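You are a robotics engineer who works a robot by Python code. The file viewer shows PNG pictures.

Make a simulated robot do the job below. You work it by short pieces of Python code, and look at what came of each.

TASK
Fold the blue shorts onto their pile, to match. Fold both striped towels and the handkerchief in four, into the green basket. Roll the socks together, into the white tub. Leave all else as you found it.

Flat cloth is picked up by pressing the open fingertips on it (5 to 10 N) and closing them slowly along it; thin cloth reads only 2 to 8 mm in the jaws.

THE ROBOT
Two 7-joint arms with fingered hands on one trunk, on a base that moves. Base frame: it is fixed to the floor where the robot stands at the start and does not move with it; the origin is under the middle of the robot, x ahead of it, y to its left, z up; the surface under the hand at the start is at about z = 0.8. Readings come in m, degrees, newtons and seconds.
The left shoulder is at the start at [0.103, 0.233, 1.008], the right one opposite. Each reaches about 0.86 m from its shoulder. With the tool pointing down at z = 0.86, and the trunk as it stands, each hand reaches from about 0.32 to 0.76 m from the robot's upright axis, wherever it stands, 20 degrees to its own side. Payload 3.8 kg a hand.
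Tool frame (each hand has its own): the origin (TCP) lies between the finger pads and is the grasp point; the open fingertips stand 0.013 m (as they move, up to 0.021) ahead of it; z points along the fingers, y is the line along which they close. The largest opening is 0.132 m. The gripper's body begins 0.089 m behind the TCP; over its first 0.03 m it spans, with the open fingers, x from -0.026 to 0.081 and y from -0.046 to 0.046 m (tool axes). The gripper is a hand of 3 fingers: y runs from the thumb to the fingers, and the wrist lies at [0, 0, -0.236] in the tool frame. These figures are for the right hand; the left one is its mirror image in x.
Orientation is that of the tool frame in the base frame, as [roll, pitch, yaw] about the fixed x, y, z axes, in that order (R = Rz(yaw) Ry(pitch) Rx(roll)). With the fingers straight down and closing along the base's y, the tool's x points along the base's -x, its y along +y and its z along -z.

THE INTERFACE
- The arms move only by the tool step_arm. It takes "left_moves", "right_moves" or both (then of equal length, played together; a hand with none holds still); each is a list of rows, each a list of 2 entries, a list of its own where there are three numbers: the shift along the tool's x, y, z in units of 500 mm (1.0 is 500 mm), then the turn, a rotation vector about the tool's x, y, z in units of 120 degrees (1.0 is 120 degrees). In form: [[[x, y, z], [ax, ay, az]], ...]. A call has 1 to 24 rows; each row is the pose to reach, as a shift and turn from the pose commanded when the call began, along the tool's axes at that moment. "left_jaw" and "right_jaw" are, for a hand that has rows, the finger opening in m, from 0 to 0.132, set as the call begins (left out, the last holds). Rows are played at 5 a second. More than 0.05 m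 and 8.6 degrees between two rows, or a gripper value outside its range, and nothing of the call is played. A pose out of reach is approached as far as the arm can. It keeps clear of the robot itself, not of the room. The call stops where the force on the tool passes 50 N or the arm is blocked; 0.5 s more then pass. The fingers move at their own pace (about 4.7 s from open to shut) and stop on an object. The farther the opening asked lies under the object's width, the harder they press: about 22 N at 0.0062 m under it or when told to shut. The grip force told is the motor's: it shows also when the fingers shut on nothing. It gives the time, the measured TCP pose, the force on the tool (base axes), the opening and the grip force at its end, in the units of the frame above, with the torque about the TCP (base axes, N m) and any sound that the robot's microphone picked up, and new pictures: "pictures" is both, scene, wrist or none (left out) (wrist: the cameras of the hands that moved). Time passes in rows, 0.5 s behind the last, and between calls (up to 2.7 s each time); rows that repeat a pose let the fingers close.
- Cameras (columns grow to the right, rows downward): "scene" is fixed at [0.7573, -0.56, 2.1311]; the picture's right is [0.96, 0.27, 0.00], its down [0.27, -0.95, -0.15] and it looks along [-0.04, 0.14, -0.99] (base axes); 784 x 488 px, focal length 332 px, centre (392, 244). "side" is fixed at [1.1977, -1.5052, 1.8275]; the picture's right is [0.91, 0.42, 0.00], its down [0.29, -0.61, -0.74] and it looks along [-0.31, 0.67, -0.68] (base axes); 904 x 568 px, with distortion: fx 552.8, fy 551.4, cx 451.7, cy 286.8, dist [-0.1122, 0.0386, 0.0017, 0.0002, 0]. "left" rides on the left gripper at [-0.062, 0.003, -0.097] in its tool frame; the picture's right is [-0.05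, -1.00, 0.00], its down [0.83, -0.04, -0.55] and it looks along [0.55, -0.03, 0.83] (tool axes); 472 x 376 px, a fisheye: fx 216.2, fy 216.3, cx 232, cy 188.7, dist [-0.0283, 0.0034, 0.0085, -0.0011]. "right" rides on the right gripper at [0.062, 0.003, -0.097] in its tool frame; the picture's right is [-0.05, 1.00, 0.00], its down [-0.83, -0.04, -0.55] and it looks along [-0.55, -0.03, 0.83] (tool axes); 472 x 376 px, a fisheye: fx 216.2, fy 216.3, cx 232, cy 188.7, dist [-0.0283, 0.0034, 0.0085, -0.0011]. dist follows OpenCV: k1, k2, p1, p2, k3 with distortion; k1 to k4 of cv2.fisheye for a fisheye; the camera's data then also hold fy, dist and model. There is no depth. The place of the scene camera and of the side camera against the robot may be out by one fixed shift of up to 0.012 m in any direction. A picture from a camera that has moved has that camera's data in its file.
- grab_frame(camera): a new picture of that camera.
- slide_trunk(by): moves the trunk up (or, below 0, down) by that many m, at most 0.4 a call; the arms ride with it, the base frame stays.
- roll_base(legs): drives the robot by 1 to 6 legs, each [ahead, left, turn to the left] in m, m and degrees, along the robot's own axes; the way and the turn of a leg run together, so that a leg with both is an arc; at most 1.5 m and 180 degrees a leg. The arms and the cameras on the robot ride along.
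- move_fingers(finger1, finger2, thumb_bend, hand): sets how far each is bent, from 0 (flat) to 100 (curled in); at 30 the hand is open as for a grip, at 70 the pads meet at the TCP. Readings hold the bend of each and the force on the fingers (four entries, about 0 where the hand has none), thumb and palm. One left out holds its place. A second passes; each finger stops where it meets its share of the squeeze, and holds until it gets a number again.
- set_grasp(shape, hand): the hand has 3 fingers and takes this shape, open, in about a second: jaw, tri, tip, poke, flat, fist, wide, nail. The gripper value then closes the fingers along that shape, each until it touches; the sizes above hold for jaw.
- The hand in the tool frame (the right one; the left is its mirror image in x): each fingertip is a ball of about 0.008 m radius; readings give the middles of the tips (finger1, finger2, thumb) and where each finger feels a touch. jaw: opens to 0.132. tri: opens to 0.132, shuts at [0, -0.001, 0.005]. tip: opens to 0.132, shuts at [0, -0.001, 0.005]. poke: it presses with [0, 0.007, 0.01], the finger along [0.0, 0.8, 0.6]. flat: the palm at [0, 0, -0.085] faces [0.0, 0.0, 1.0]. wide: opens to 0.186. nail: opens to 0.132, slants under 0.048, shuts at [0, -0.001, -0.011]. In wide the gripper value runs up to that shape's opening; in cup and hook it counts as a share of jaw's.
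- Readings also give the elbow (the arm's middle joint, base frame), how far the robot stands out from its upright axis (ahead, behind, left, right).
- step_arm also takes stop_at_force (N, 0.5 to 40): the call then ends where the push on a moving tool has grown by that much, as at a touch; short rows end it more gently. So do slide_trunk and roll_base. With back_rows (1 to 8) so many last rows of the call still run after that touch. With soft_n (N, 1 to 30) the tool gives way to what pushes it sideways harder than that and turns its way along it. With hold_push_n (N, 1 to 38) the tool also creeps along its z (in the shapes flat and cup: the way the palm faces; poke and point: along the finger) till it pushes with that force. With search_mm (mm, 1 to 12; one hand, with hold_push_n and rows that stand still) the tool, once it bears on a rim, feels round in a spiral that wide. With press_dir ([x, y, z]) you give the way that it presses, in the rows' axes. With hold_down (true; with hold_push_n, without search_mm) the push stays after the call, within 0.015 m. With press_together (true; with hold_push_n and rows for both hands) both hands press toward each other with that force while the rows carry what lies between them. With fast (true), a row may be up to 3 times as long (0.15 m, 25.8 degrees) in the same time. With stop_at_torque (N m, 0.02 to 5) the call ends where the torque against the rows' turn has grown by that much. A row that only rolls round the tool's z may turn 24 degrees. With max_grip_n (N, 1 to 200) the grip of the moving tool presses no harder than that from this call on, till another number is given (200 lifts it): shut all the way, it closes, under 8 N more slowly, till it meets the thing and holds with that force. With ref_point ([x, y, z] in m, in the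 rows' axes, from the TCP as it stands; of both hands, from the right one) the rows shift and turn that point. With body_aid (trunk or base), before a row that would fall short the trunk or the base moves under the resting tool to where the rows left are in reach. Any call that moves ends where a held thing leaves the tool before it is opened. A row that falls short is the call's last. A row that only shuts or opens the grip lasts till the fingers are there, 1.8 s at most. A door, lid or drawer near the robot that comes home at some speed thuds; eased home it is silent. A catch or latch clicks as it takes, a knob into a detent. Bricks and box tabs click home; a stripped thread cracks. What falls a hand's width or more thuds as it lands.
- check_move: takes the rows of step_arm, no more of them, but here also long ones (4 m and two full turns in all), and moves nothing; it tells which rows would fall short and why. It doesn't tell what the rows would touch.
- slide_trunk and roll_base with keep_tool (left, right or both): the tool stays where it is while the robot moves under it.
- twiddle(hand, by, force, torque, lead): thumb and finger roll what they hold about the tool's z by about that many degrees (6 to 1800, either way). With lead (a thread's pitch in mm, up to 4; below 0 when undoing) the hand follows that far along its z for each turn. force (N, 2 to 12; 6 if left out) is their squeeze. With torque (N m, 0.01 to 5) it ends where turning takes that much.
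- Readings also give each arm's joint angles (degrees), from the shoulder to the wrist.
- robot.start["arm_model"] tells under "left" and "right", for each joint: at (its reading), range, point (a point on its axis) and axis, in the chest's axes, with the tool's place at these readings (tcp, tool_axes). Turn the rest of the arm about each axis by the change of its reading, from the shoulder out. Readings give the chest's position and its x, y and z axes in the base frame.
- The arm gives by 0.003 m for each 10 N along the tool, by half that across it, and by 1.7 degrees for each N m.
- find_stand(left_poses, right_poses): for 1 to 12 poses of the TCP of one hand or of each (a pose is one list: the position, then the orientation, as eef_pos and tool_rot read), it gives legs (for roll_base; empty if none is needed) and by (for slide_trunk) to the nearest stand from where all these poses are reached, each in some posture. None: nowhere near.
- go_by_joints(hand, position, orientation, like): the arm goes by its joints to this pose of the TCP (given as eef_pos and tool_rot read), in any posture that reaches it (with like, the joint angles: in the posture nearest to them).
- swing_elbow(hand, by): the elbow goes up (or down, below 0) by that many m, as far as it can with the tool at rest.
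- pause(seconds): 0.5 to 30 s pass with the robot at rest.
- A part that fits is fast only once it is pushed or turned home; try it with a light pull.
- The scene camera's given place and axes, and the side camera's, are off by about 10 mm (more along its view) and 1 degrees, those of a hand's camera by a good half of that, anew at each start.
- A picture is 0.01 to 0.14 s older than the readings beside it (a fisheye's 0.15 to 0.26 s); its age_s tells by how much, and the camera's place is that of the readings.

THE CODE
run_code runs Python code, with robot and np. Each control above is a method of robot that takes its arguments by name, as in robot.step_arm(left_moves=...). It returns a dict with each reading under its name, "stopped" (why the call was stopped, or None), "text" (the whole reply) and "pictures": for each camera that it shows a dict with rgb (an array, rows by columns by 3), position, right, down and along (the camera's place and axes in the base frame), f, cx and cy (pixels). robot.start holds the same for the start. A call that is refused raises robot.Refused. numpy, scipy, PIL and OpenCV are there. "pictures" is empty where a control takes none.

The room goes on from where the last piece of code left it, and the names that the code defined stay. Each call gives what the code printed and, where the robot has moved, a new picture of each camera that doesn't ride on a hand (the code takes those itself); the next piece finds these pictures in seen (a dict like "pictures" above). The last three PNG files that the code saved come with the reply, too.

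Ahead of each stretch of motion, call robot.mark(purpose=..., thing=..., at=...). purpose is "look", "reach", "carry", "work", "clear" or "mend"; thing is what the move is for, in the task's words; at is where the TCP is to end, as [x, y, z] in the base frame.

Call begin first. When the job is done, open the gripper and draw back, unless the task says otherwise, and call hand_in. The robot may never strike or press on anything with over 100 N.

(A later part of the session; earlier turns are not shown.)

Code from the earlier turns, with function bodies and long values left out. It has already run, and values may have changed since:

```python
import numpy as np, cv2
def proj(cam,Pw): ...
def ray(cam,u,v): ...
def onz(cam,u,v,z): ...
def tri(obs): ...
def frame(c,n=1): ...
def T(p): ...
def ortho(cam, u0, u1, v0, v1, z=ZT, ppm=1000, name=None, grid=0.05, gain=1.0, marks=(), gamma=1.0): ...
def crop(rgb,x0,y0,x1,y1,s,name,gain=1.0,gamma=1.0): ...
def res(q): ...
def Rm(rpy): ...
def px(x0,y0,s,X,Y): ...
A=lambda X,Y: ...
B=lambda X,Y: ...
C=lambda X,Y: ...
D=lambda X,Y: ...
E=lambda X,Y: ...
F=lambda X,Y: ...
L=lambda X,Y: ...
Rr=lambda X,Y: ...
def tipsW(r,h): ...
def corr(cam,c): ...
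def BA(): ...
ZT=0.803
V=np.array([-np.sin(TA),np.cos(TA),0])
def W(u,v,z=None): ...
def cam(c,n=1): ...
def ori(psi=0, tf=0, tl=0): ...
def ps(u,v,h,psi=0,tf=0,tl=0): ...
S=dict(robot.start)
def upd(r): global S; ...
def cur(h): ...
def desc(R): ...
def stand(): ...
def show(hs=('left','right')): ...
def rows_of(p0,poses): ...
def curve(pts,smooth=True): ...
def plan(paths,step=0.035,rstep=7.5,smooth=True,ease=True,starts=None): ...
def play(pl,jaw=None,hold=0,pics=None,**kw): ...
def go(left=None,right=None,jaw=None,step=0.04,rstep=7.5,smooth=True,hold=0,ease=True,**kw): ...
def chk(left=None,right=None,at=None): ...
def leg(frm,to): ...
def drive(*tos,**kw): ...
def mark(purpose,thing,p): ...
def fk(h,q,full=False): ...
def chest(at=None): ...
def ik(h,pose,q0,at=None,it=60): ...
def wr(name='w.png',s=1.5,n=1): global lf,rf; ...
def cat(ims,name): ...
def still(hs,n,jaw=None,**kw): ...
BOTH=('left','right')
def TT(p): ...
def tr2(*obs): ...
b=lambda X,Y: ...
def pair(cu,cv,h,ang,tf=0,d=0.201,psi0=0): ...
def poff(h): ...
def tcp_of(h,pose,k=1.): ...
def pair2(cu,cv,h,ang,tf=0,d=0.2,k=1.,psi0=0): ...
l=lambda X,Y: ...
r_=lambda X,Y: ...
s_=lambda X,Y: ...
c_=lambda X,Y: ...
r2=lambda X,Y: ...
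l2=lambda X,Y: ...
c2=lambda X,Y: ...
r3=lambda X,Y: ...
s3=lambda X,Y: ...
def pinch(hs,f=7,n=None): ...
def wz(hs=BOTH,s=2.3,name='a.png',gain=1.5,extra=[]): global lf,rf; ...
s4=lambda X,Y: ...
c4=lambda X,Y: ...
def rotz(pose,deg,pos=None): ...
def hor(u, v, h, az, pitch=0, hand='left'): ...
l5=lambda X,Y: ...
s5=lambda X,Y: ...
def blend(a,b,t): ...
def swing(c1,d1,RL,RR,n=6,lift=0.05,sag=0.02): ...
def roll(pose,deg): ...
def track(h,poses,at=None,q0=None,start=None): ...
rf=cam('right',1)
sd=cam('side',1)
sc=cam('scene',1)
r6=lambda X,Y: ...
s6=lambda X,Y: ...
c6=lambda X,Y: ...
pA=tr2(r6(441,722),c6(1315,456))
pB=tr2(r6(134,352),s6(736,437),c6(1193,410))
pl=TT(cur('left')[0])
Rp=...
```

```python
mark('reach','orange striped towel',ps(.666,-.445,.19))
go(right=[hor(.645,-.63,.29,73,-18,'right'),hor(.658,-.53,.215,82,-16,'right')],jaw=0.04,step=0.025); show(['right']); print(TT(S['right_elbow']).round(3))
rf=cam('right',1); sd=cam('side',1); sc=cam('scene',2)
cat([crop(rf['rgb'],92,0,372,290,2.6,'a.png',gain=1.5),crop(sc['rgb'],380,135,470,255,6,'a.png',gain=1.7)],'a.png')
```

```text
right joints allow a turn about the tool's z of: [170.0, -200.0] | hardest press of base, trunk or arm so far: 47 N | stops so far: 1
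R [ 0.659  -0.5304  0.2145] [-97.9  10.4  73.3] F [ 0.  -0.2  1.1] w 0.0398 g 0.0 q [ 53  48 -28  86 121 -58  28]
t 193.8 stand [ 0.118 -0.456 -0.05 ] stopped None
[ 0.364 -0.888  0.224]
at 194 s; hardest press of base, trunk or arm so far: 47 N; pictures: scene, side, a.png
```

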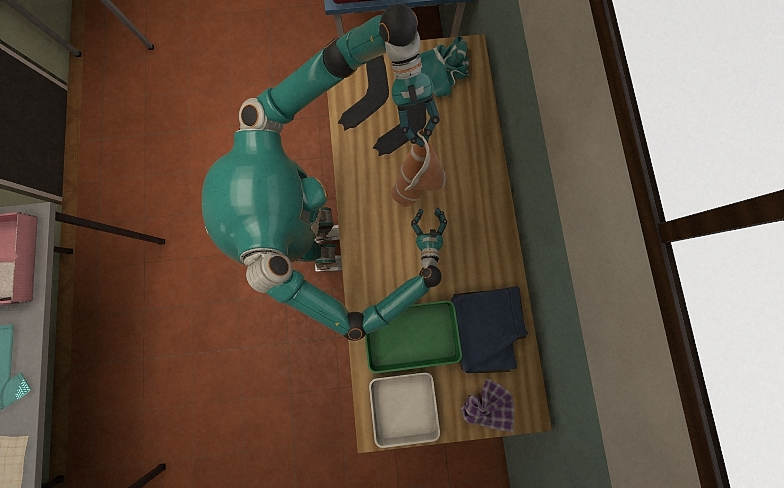

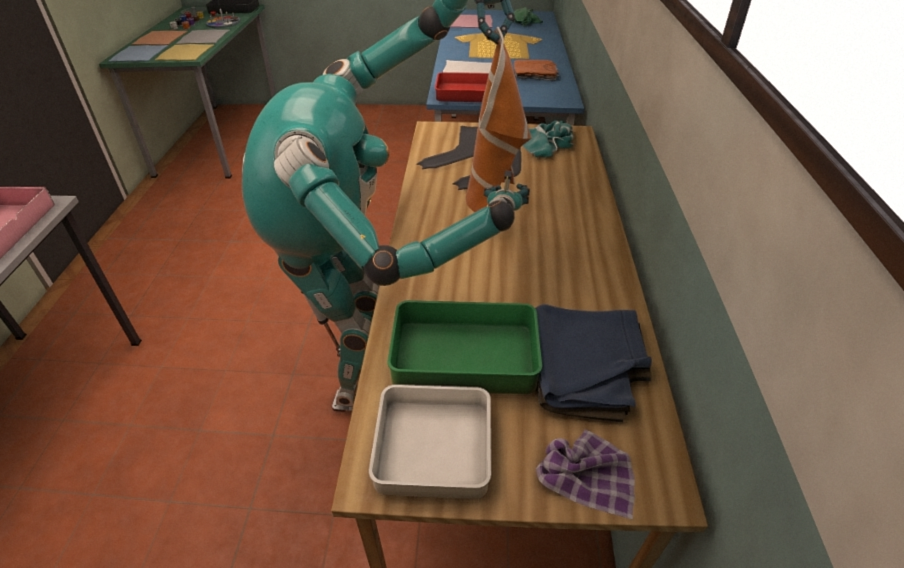

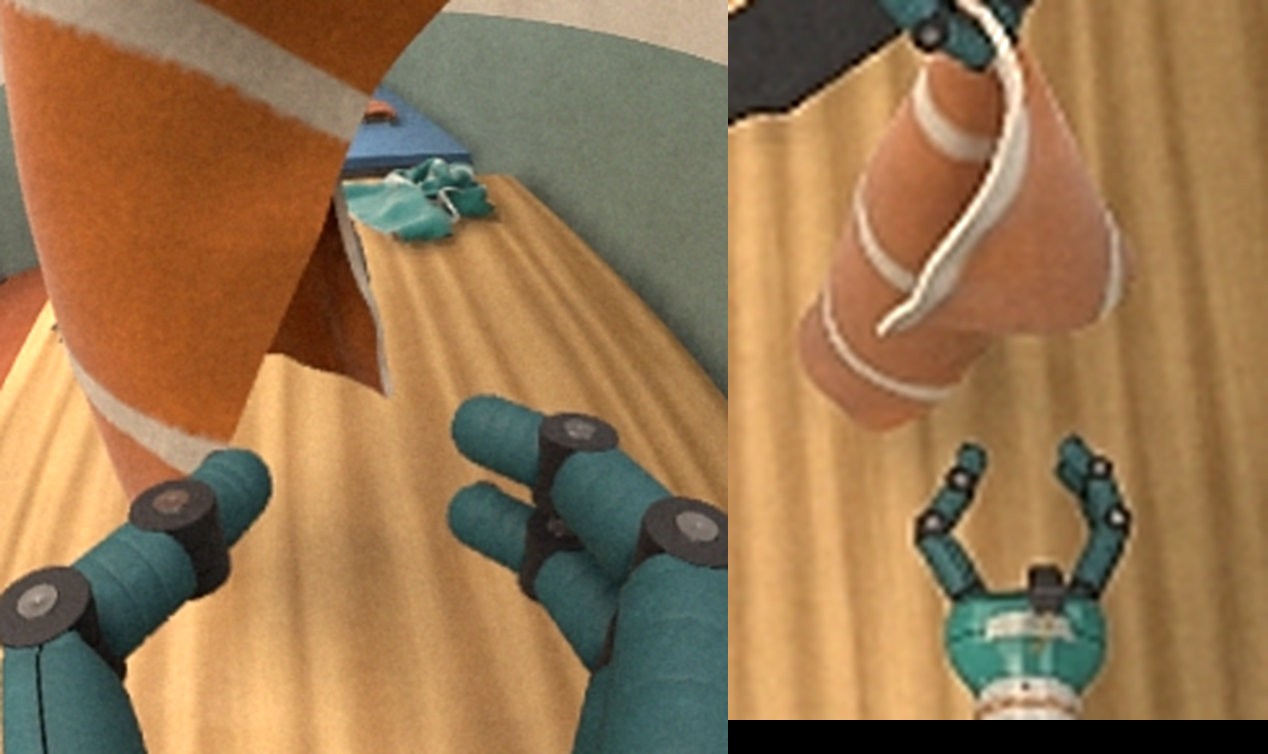

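```python
ims=[];fr=[]
for i in range(4):
    upd(robot.pause(seconds=0.7)); f_=cam('right',1); fr.append(f_); ims.append(crop(f_['rgb'],160,20,290,220,3,'a.png',gain=1.5))
rf=fr[-1]; sc=cam('scene',1); sd=cam('side',1)
cat(ims,'a.png')
```

```text
at 202 s; hardest press of base, trunk or arm so far: 47 N; pictures: scene, side, a.png
```

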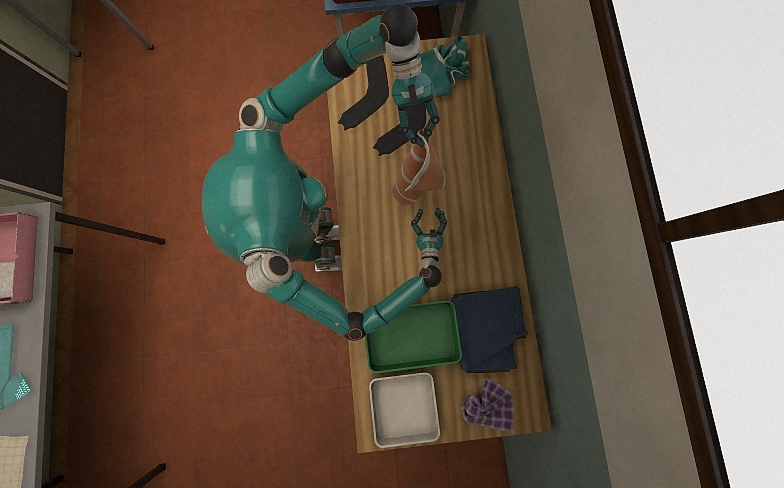

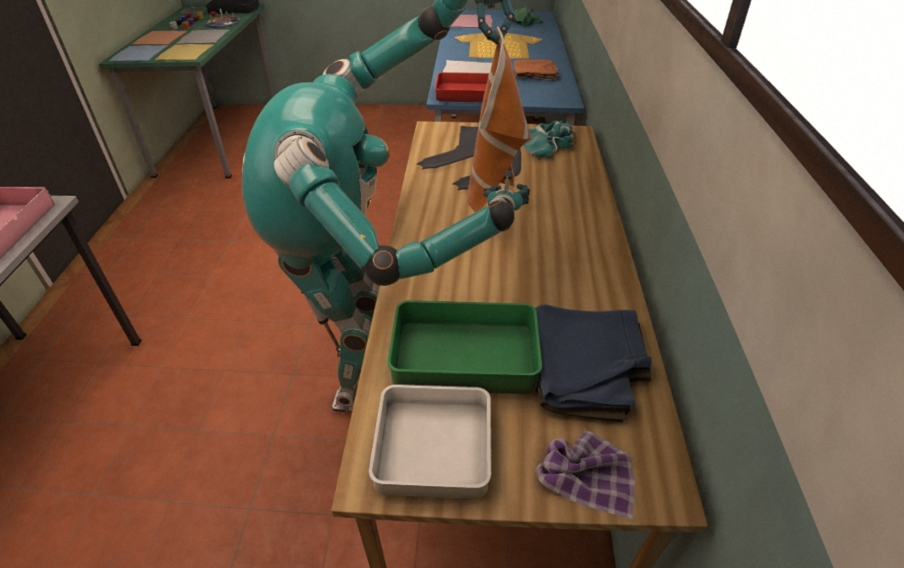

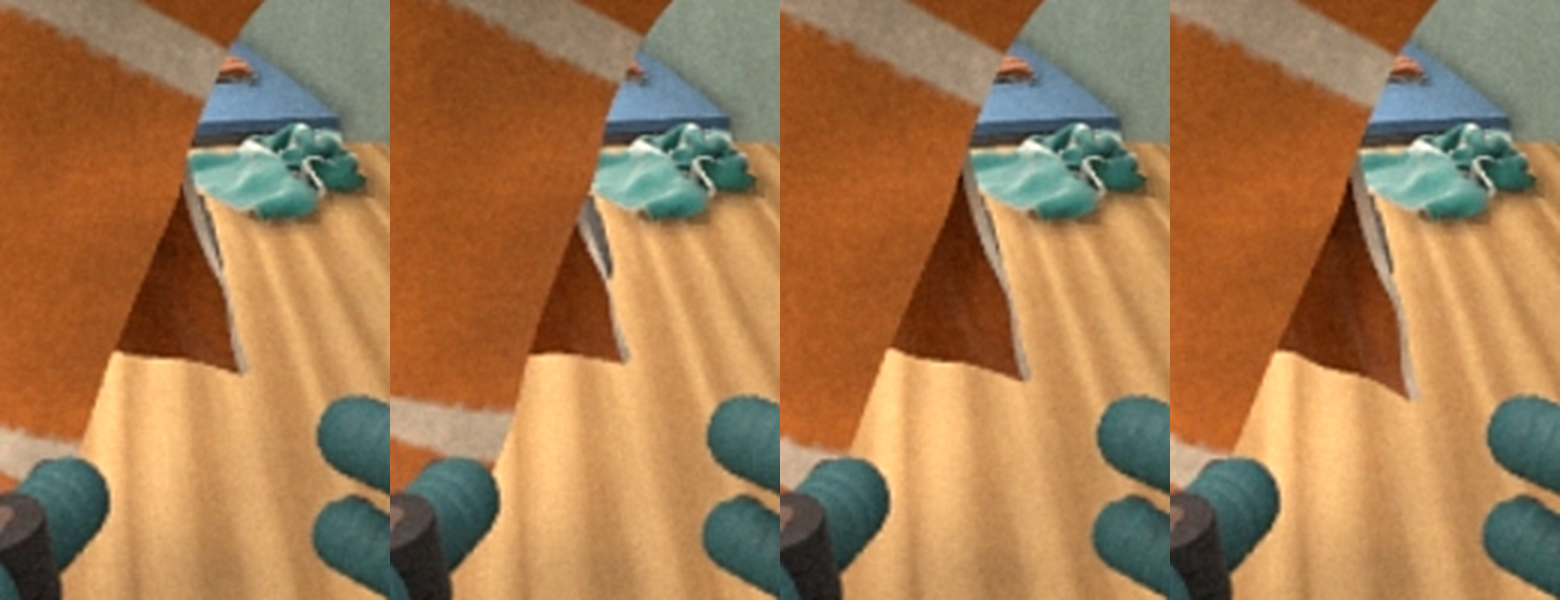

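```python
pA=TT(onz(rf,239.6,146,ZT+.162)); print(pA.round(3),TT(onz(rf,200,137,ZT+.155)).round(3),[TT(onz(rf,190,168,ZT+h)).round(3) for h in(.17,.19)])
e=hor(pA[0]+.0,pA[1]+.02,pA[2]+.03,98,-12,'right'); m=hor(pA[0]+.012,pA[1]-.04,pA[2]+.04,95,-13,'right')
track('right',[m,e])
go(right=[m,e],step=0.016,rstep=5); show(['right']); print(TT(S['right_elbow']).round(3))
rf=cam('right',1); crop(rf['rgb'],92,0,372,290,2.2,'a.png',gain=1.6)
```

```text
[ 0.683 -0.427  0.162] [ 0.64  -0.39   0.155] [array([ 0.629, -0.46 ,  0.17 ]), array([ 0.633, -0.482,  0.19 ])]
r [ 0.695 -0.467  0.202] [-85.   -6.7  76.7] [ 67  31 -32  55 125 -75  10] el [ 0.43 -0.79  0.24] OK
r [ 0.683 -0.407  0.192] [-82.  -10.9  77.2] [ 69  25 -34  52 124 -73   9] el [ 0.44 -0.75  0.24] OK
right joints allow a turn about the tool's z of: [170.0, -180.0] | hardest press of base, trunk or arm so far: 47 N | stops so far: 1
R [ 0.6831 -0.4071  0.192 ] [-82.  -10.7  77.5] F [0.  0.  1.3] w 0.0398 g 0.0 q [ 68  24 -32  52 122 -74   9]
t 205.3 stand [ 0.118 -0.456 -0.05 ] stopped None
[ 0.437 -0.748  0.233]
at 206 s; hardest press of base, trunk or arm so far: 47 N; pictures: scene, side, a.png
```

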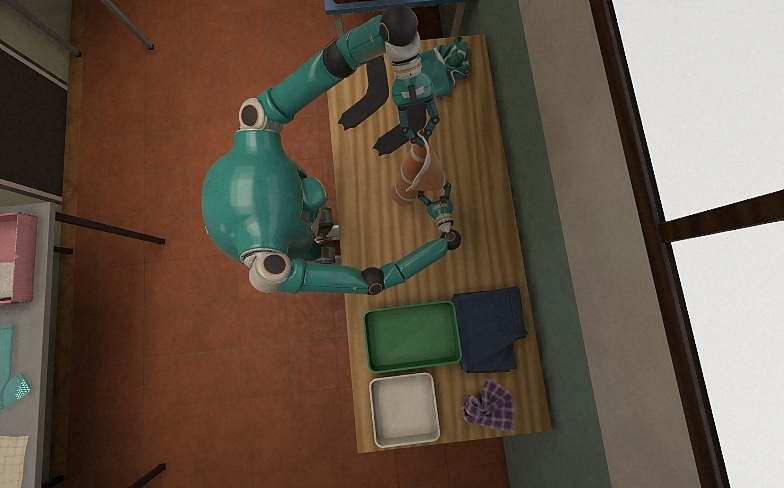

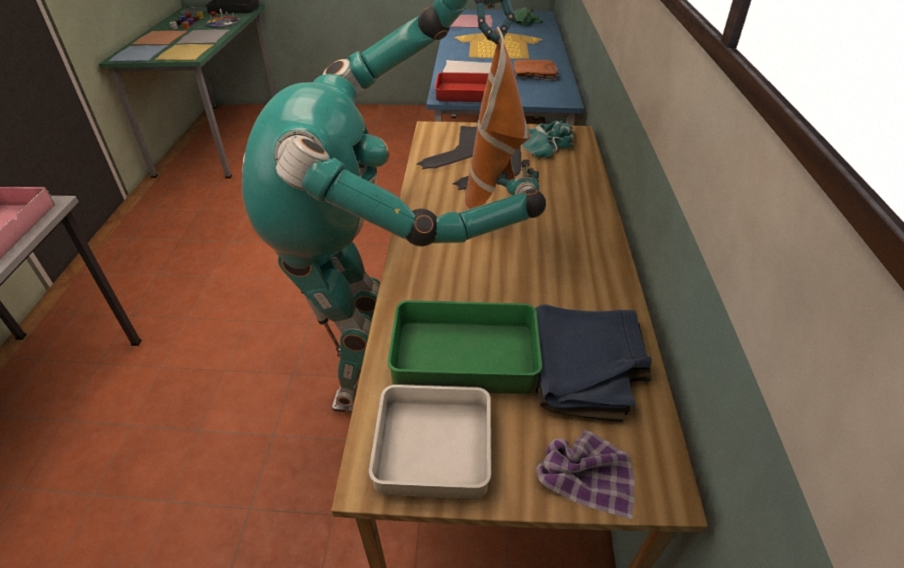

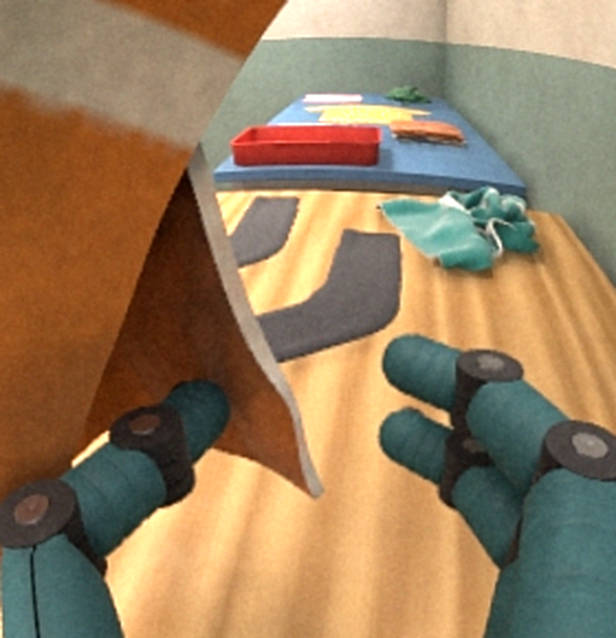

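```python
rf=cam('right',1); pA=tr2((rf,(237.3,224.5)),(fr[-1],(239.6,146)))
p,R=cur('right'); loc=R.T@(W(pA[0],pA[1],ZT+pA[2])-p); print('corner in tool frame',loc.round(3))
crop(rf['rgb'],92,0,372,290,2.2,'a.png',gain=1.6)
```

```text
[ 0.6865 -0.3959  0.1379] [array([1.3, 1.1]), array([-0.9, -0.5])]
corner in tool frame [-0.051  0.005  0.021]
at 207 s; hardest press of base, trunk or arm so far: 47 N; pictures: a.png
```

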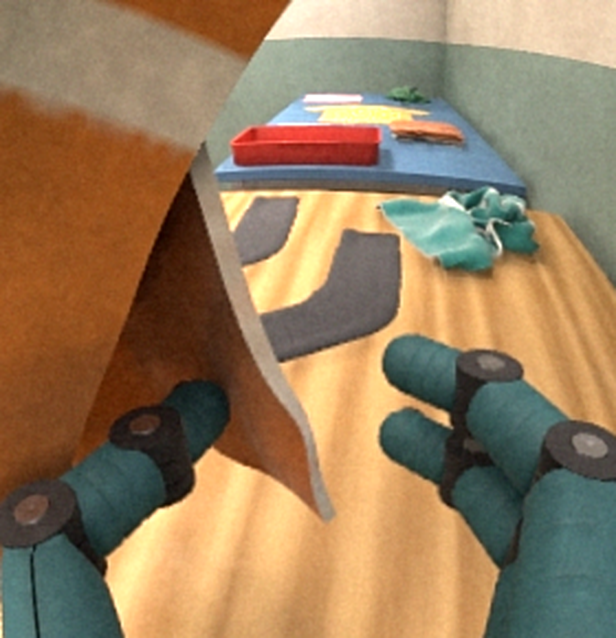

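```python
def tool_shift(h,d): p,R=cur(h); return (p+R@np.array(d,float),R)
go(right=tool_shift('right',[0,-.003,.016]),step=0.008,ease=False,jaw=0,hold=6); show(); print(S['right_fingertips'],TT(S['right_elbow']).round(3))
wz(['right'])
```

```text
right joints allow a turn about the tool's z of: [170.0, -180.0] | hardest press of base, trunk or arm so far: 47 N | stops so far: 1
L [ 0.6103 -0.4397  0.5996] [ 90.   11.8 -38. ] F [ 0.2  0.1 -0.3] w 0.0 g 22.0 q [122  42 -36  58 -76 103  60]
R [ 0.6782 -0.3929  0.1887] [-82.  -10.7  77.5] F [-0.  -0.3  1.7] w 0.0 g 22.5 q [ 68  23 -32  53 122 -72  10]
t 209.7 stand [ 0.118 -0.456 -0.05 ] stopped None
[[0.0125, 0.0059, 0.0059], [-0.0114, 0.0061, 0.0061], [-0.0008, -0.0076, 0.0046]] [ 0.436 -0.742  0.229]
at 210 s; hardest press of base, trunk or arm so far: 47 N; pictures: scene, side, a.png
```

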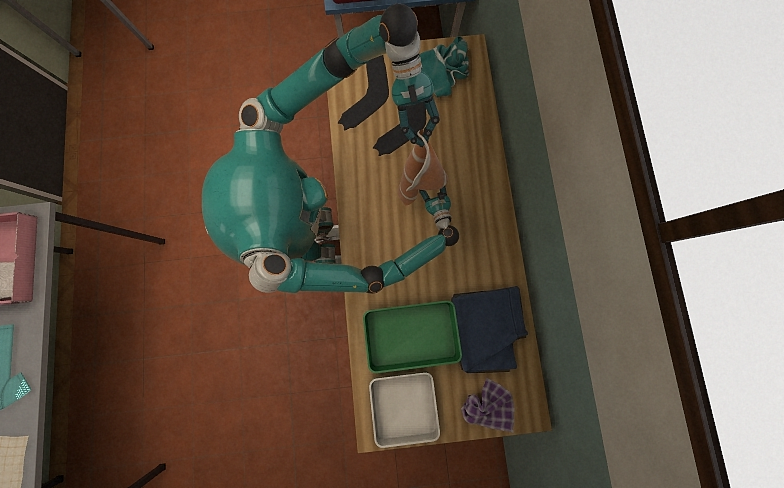

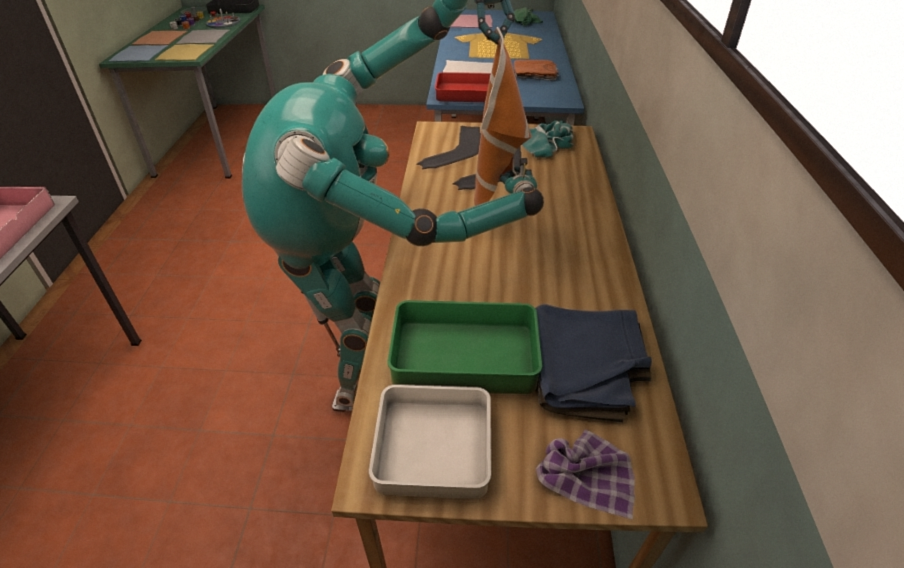

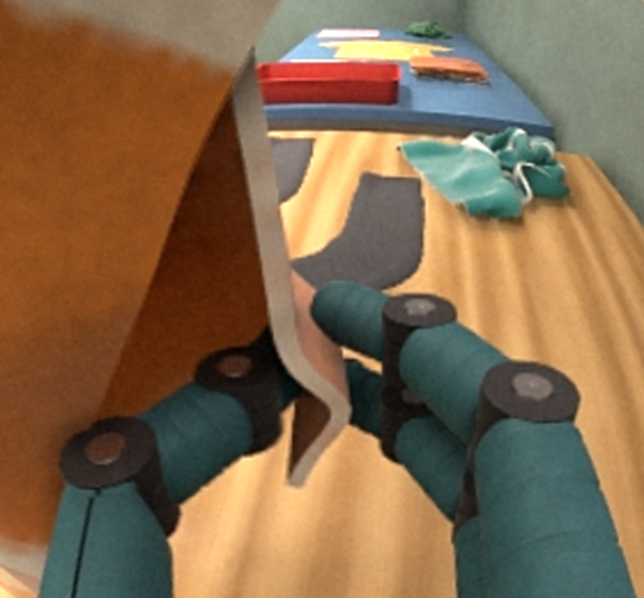

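```python
Lp,Rp=swing(W(.68,-.52,ZT+.35),V*.41,ori(-90,25),ori(-90,25),lift=.03,n=6,sag=.02)
for i,(a,b,c_) in enumerate([(50,18,-30),(10,25,-22),(-28,28,-14),(-58,28,-8),(-80,26,-3),(-90,25,0)]): Lp[i]=(Lp[i][0],ori(a,b,c_))
track('left',Lp);track('right',Rp)
mark('work','orange striped towel',Rp[-1])
go(left=Lp,right=Rp,step=0.025,rstep=6.5); show(); print(TT(S['right_elbow']).round(3))
```

```text
l [ 0.617 -0.399  0.6  ] [ 50.  18. -30.] [123  44 -37  60 -82 107  17] el [ 0.42 -0.15  0.56] OK
l [ 0.627 -0.364  0.583] [ 10.  25. -22.] [121  49 -38  69 -88 108 -24] el [ 0.42 -0.13  0.55] OK
l [ 0.638 -0.337  0.547] [-28.  28. -14.] [117  52 -41  77 -92 109 -63] el [ 0.42 -0.11  0.53] OK
l [ 0.651 -0.318  0.495] [-58.  28.  -8.] [112  54 -44  84 -94 108 -93] el [ 0.42 -0.09  0.51] OK
l [ 0.665 -0.31   0.427] [-80.  26.  -3.] [ 107   55  -48   89  -97  105 -114] el [ 0.43 -0.08  0.48] OK
l [ 0.68  -0.315  0.35 ] [-90.  25.   0.] [ 100   53  -52   93 -102  100 -122] el [ 0.44 -0.08  0.45] OK
r [ 0.683 -0.468  0.204] [-83.7  -3.2  65.2] [ 68  36 -35  67 116 -71  20] el [ 0.43 -0.81  0.26] OK
r [ 0.685 -0.537  0.228] [-85.1   3.6  52.6] [ 71  48 -37  77 110 -73  29] el [ 0.42 -0.86  0.3 ] OK
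r [ 0.686 -0.6    0.257] [-86.4   9.7  39.7] [ 75  57 -39  83 105 -77  34] el [ 0.4  -0.89  0.34] OK
r [ 0.685 -0.653  0.287] [-87.7  15.3  26.7] [ 81  64 -42  87  98 -82  39] el [ 0.39 -0.91  0.38] OK
r [ 0.683 -0.696  0.318] [-88.8  20.4  13.4] [ 87  68 -46  91  91 -89  42] el [ 0.38 -0.92  0.42] OK
r [ 0.68  -0.725  0.35 ] [-90.  25.  -0.] [ 94  69 -50  94  82 -96  45] el [ 0.38 -0.91  0.44] OK
left joints allow a turn about the tool's z of: [50.0, -290.0] | right joints allow a turn about the tool's z of: [130.0, -210.0] | hardest press of base, trunk or arm so far: 47 N | stops so far: 1
L [ 0.6786 -0.3158  0.3496] [-89.7  25.1   0. ] F [-0.4 -0.2 -0.2] w 0.0 g 22.1 q [ 105   56  -60   93  -98   96 -120]
R [ 0.6795 -0.7247  0.3505] [-89.8  25.1   0.1] F [ 0.5 -0.1  0. ] w 0.0 g 21.4 q [ 94  69 -50  94  83 -96  45]
t 218.0 stand [ 0.118 -0.456 -0.05 ] stopped None
[ 0.382 -0.914  0.443]
at 218 s; hardest press of base, trunk or arm so far: 47 N; pictures: scene, side
```

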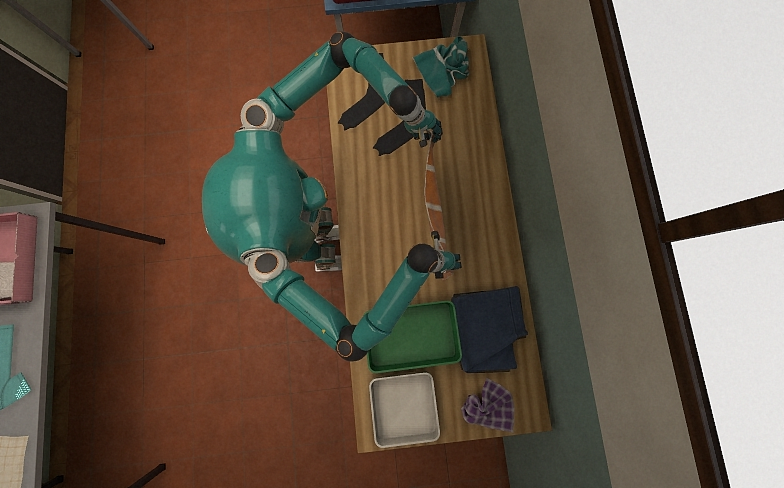

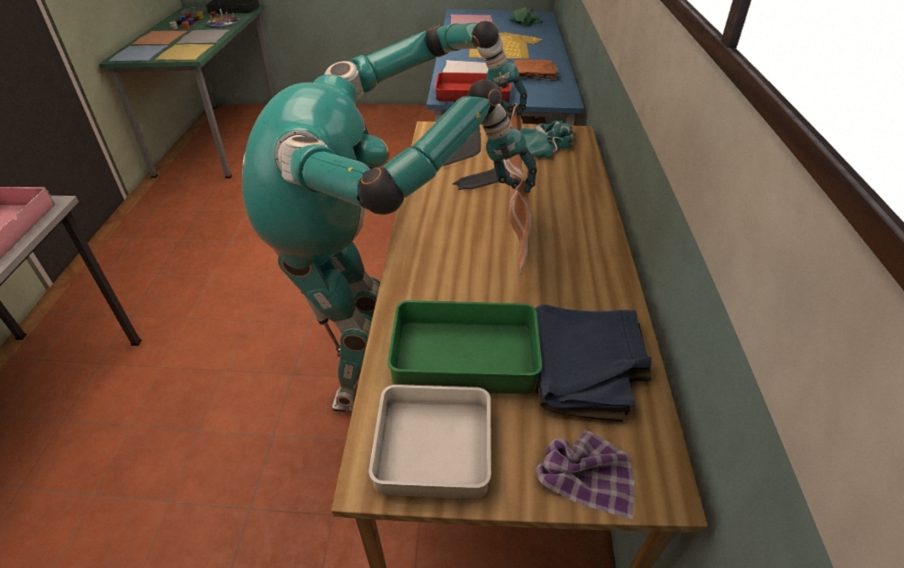

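```python
sd=cam('side',1); sc=cam('scene',2); wr()
```

```text
at 221 s; hardest press of base, trunk or arm so far: 47 N; pictures: w.png
```

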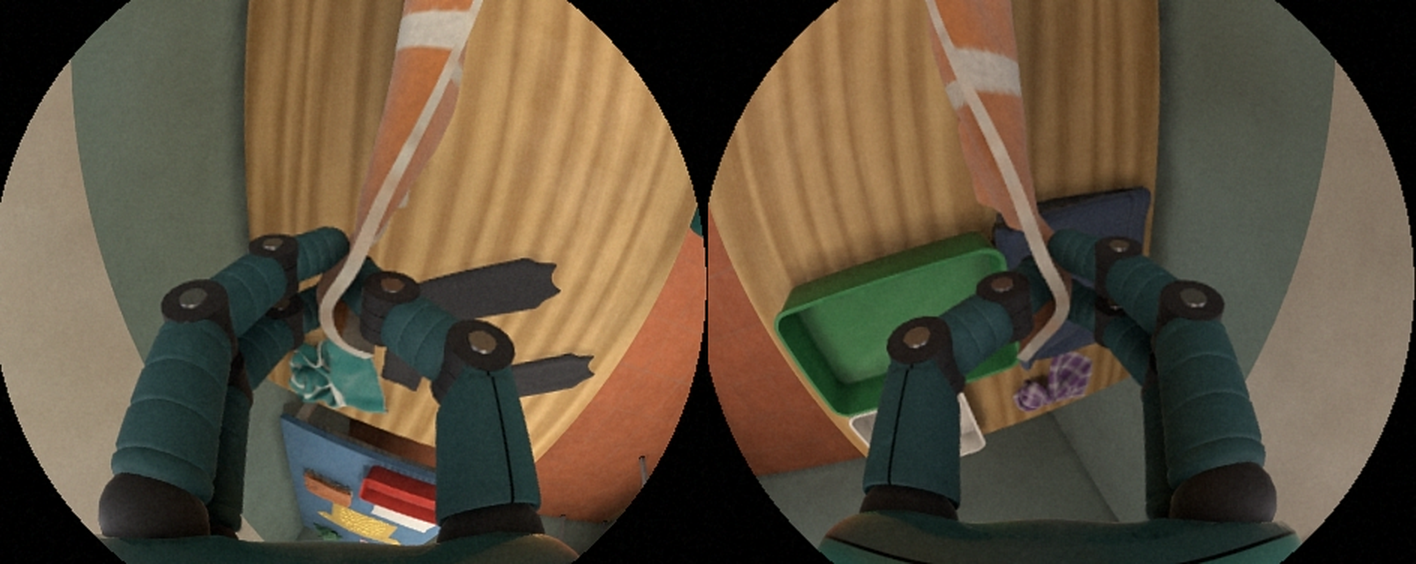

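```python
def pr(cu,cv,h,tf=0,d=0.42,ang=-90): return pair(cu,cv,h,ang,tf,d)
vc=-0.52
path=[pr(.725,vc,.30,25,.418),pr(.725,vc,.25,25),pr(.66,vc,.19,22),pr(.58,vc,.14,18),pr(.515,vc,.118,12)]
track('right',[p[1] for p in path])
mark('work','orange striped towel',path[-1][1])
go(left=[p[0] for p in path],right=[p[1] for p in path],step=0.022); show()
sc=cam('scene',3); ortho(sc,0.35,0.85,-0.85,-0.2,z=ZT+.003,ppm=1300,name='a.png',gain=1.5); wr()
```

```text
r [ 0.725 -0.729  0.3  ] [-90.  25.   0.] [ 91  65 -53  87  78 -89  41] el [ 0.4  -0.9   0.42] OK
r [ 0.725 -0.73   0.25 ] [-90.  25.   0.] [ 85  65 -54  90  75 -84  43] el [ 0.4  -0.91  0.4 ] OK
r [ 0.66 -0.73  0.19] [-90.  22.   0.] [ 77  71 -54 106  75 -82  51] el [ 0.36 -0.94  0.38] OK
r [ 0.58 -0.73  0.14] [-90.  18.  -0.] [ 69  78 -55 121  74 -79  60] el [ 0.33 -0.97  0.37] OK
r [ 0.515 -0.73   0.118] [-90.  12.  -0.] [ 65  82 -56 130  77 -80  64] el [ 0.31 -0.98  0.37] OK
left joints allow a turn about the tool's z of: [80.0, -280.0] | right joints allow a turn about the tool's z of: [110.0, -240.0] | hardest press of base, trunk or arm so far: 47 N | stops so far: 1
L [ 0.5148 -0.3081  0.1184] [-90.3  11.9  -0.1] F [-0.4 -0.   0.1] w 0.0 g 22.0 q [  80   61  -68  128 -106   87  -96]
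R [ 0.5149 -0.7294  0.1176] [-90.2  12.    0.1] F [ 0.5 -0.2 -0.1] w 0.0 g 22.1 q [ 65  82 -56 129  76 -80  65]
t 224.9 stand [ 0.118 -0.456 -0.05 ] stopped None
at 225 s; hardest press of base, trunk or arm so far: 47 N; pictures: scene, side, a.png, w.png
```

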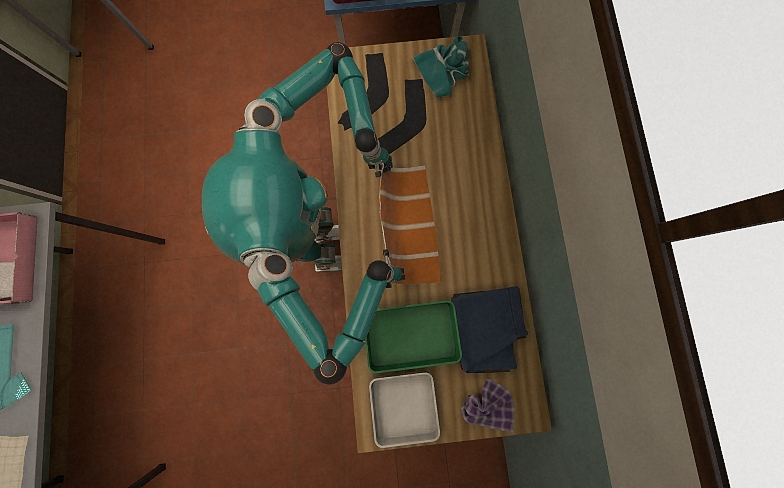

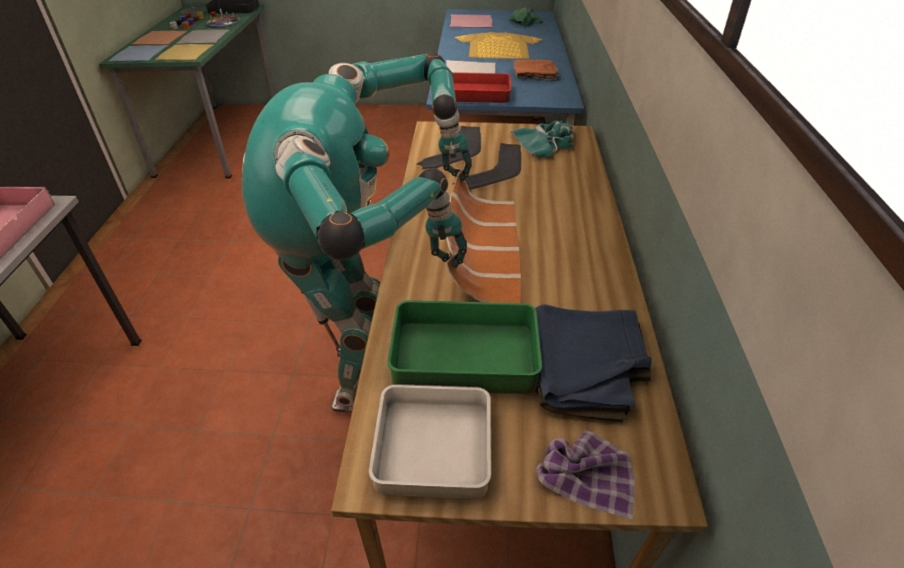

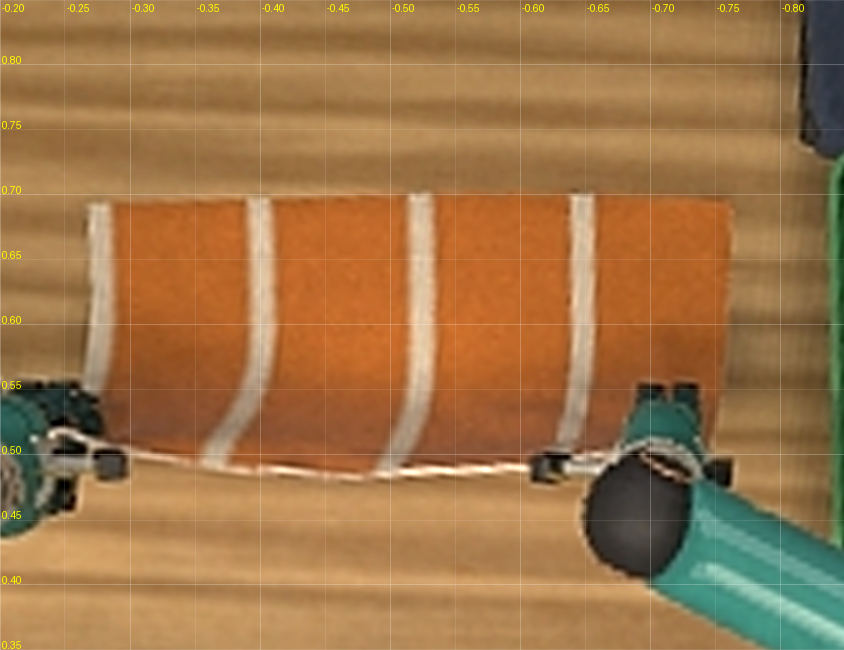

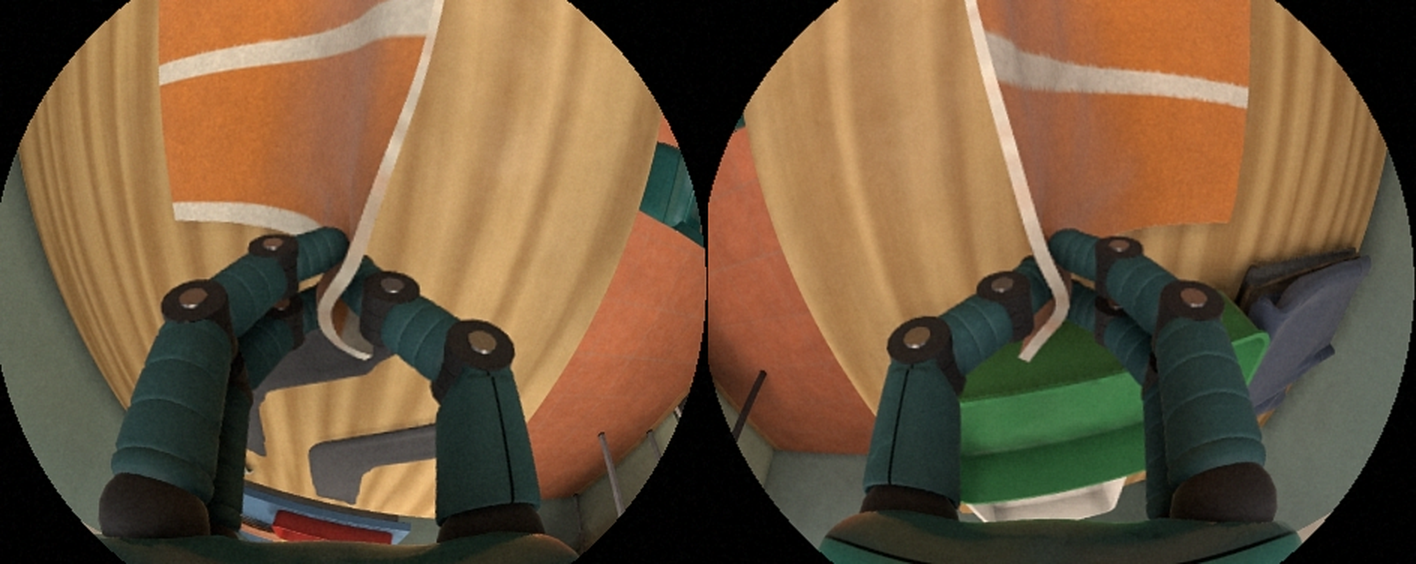

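```python
path=[pr(.445,vc,.118,2,.422),pr(.49,vc,.112,-8,.422),pr(.55,vc,.085,-20,.422),pr(.588,vc,.055,-27,.422)]
track('right',[p[1] for p in path]);track('left',[p[0] for p in path])
mark('work','orange striped towel',path[-1][1])
go(left=[p[0] for p in path],right=[p[1] for p in path],step=0.018); show()
sc=cam('scene',3); ortho(sc,0.35,0.85,-0.85,-0.2,z=ZT+.003,ppm=1300,name='a.png',gain=1.5); wr()
```

```text
r [ 0.445 -0.731  0.118] [-90.   2.  -0.] [ 64  85 -55 136  86 -83  66] el [ 0.29 -0.99  0.39] OK
r [ 0.49  -0.731  0.112] [-90.  -8.   0.] [ 69  75 -58 117  93 -91  56] el [ 0.33 -0.96  0.36] OK
r [ 0.55  -0.731  0.085] [-90. -20.  -0.] [  73   61  -63   88   97 -100   43] el [ 0.39 -0.91  0.33] OK
r [ 0.588 -0.731  0.055] [-90. -27.   0.] [  77   49  -66   64   96 -105   31] el [ 0.43 -0.85  0.31] OK
l [ 0.445 -0.309  0.118] [-90.   2.  -0.] [ 80  62 -66 134 -96  89 -91] el [ 0.4  -0.01  0.36] OK
l [ 0.49  -0.309  0.112] [-90.  -8.   0.] [  81   58  -67  115  -87   91 -106] el [ 0.41 -0.03  0.35] OK
l [ 0.55  -0.309  0.085] [-90. -20.  -0.] [  82   47  -70   87  -81   97 -123] el [ 0.44 -0.08  0.33] OK
l [ 0.588 -0.309  0.055] [-90. -27.   0.] [  83   37  -72   63  -79  101 -137] el [ 0.46 -0.13  0.32] OK
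left joints allow a turn about the tool's z of: [30.0, -330.0] | right joints allow a turn about the tool's z of: [140.0, -200.0] | hardest press of base, trunk or arm so far: 47 N | stops so far: 1
L [ 0.5884 -0.3094  0.0558] [-89.8 -26.9   0. ] F [-0.2 -0.2 -0.7] w 0.0 g 22.3 q [  83   37  -72   63  -80  101 -137]
R [ 0.5884 -0.7306  0.0549] [-90.1 -27.   -0.2] F [ 0.4 -0.1  0.1] w 0.0 g 21.6 q [  77   49  -66   64   95 -105   31]
t 228.7 stand [ 0.118 -0.456 -0.05 ] stopped None
at 229 s; hardest press of base, trunk or arm so far: 47 N; pictures: scene, side, a.png, w.png
```

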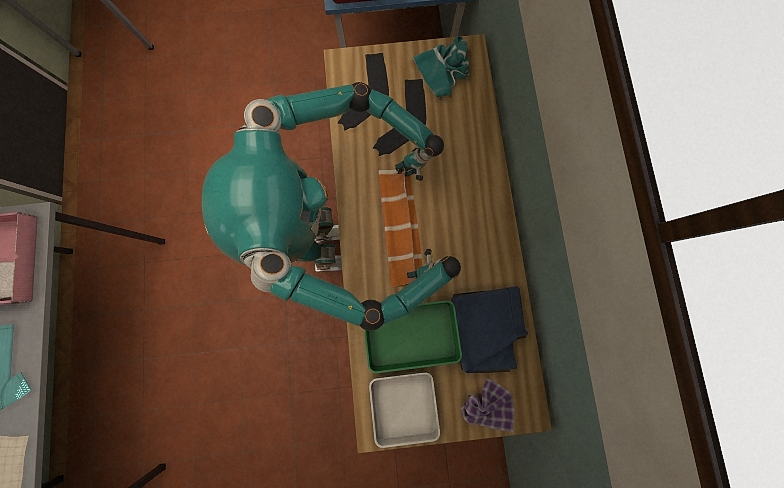

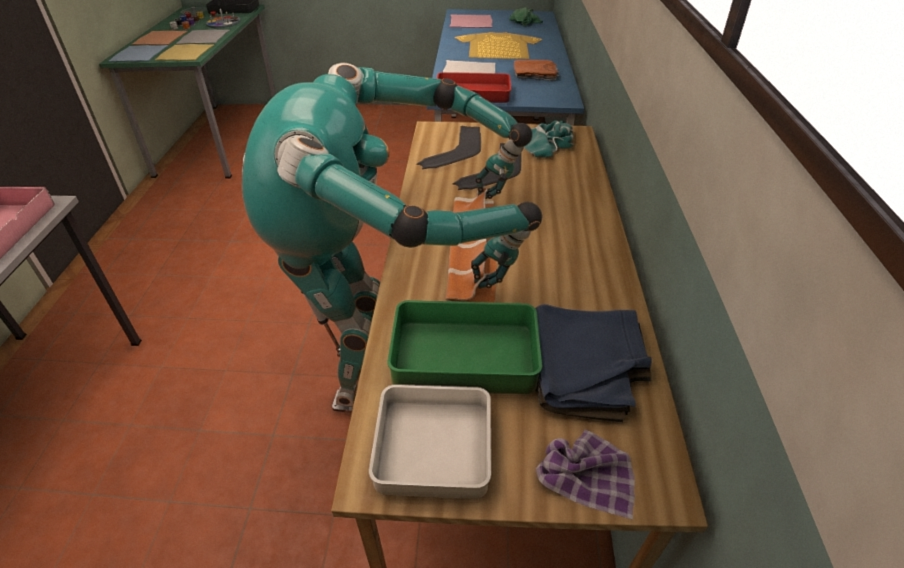

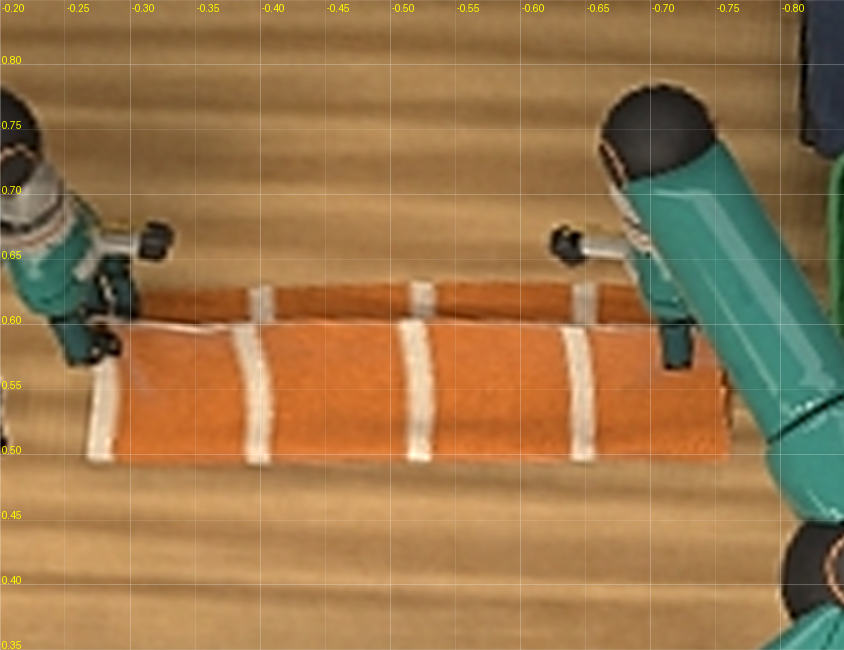

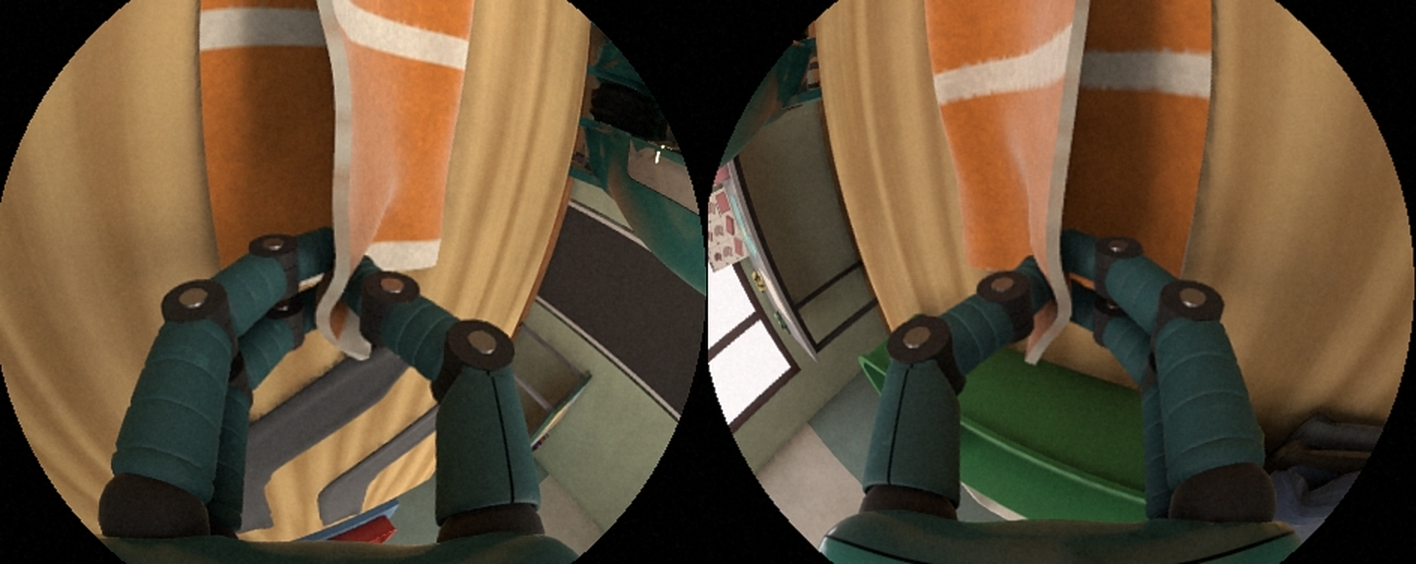

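```python
e=pr(.604,vc,.032,-30,.422)
go(left=e[0],right=e[1],step=0.012)
mark('clear','orange striped towel',ps(.67,-.73,.08))
still(BOTH,3,jaw=0.035)
path=[pr(.63,vc,.033,-20,.422),pr(.66,vc,.04,-10,.422),pr(.675,vc,.08,0,.422)]
go(left=[p[0] for p in path],right=[p[1] for p in path],step=0.018); show()
sc=cam('scene',3); ortho(sc,0.35,0.85,-0.85,-0.2,z=ZT+.006,ppm=1300,name='a.png',gain=1.5); wr()
```

```text
left joints allow a turn about the tool's z of: [20.0, -320.0] | right joints allow a turn about the tool's z of: [150.0, -190.0] | hardest press of base, trunk or arm so far: 47 N | stops so far: 1
hardest press of base, trunk or arm so far: 47 N | stops so far: 1
left joints allow a turn about the tool's z of: [40.0, -300.0] | right joints allow a turn about the tool's z of: [140.0, -200.0] | hardest press of base, trunk or arm so far: 47 N | stops so far: 1
L [ 0.6756 -0.3095  0.0801] [-90.1   0.2  -0. ] F [-0.4  0.1 -0.3] w 0.0354 g 0.0 q [  87   43  -72   74  -94   84 -132]
R [ 0.6756 -0.7316  0.0796] [-90.2  -0.2  -0.3] F [ 0.5 -0.4 -0.2] w 0.0364 g 0.1 q [ 78  55 -65  75  84 -87  35]
t 233.4 stand [ 0.118 -0.456 -0.05 ] stopped None
at 233 s; hardest press of base, trunk or arm so far: 47 N; pictures: scene, side, a.png, w.png
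```

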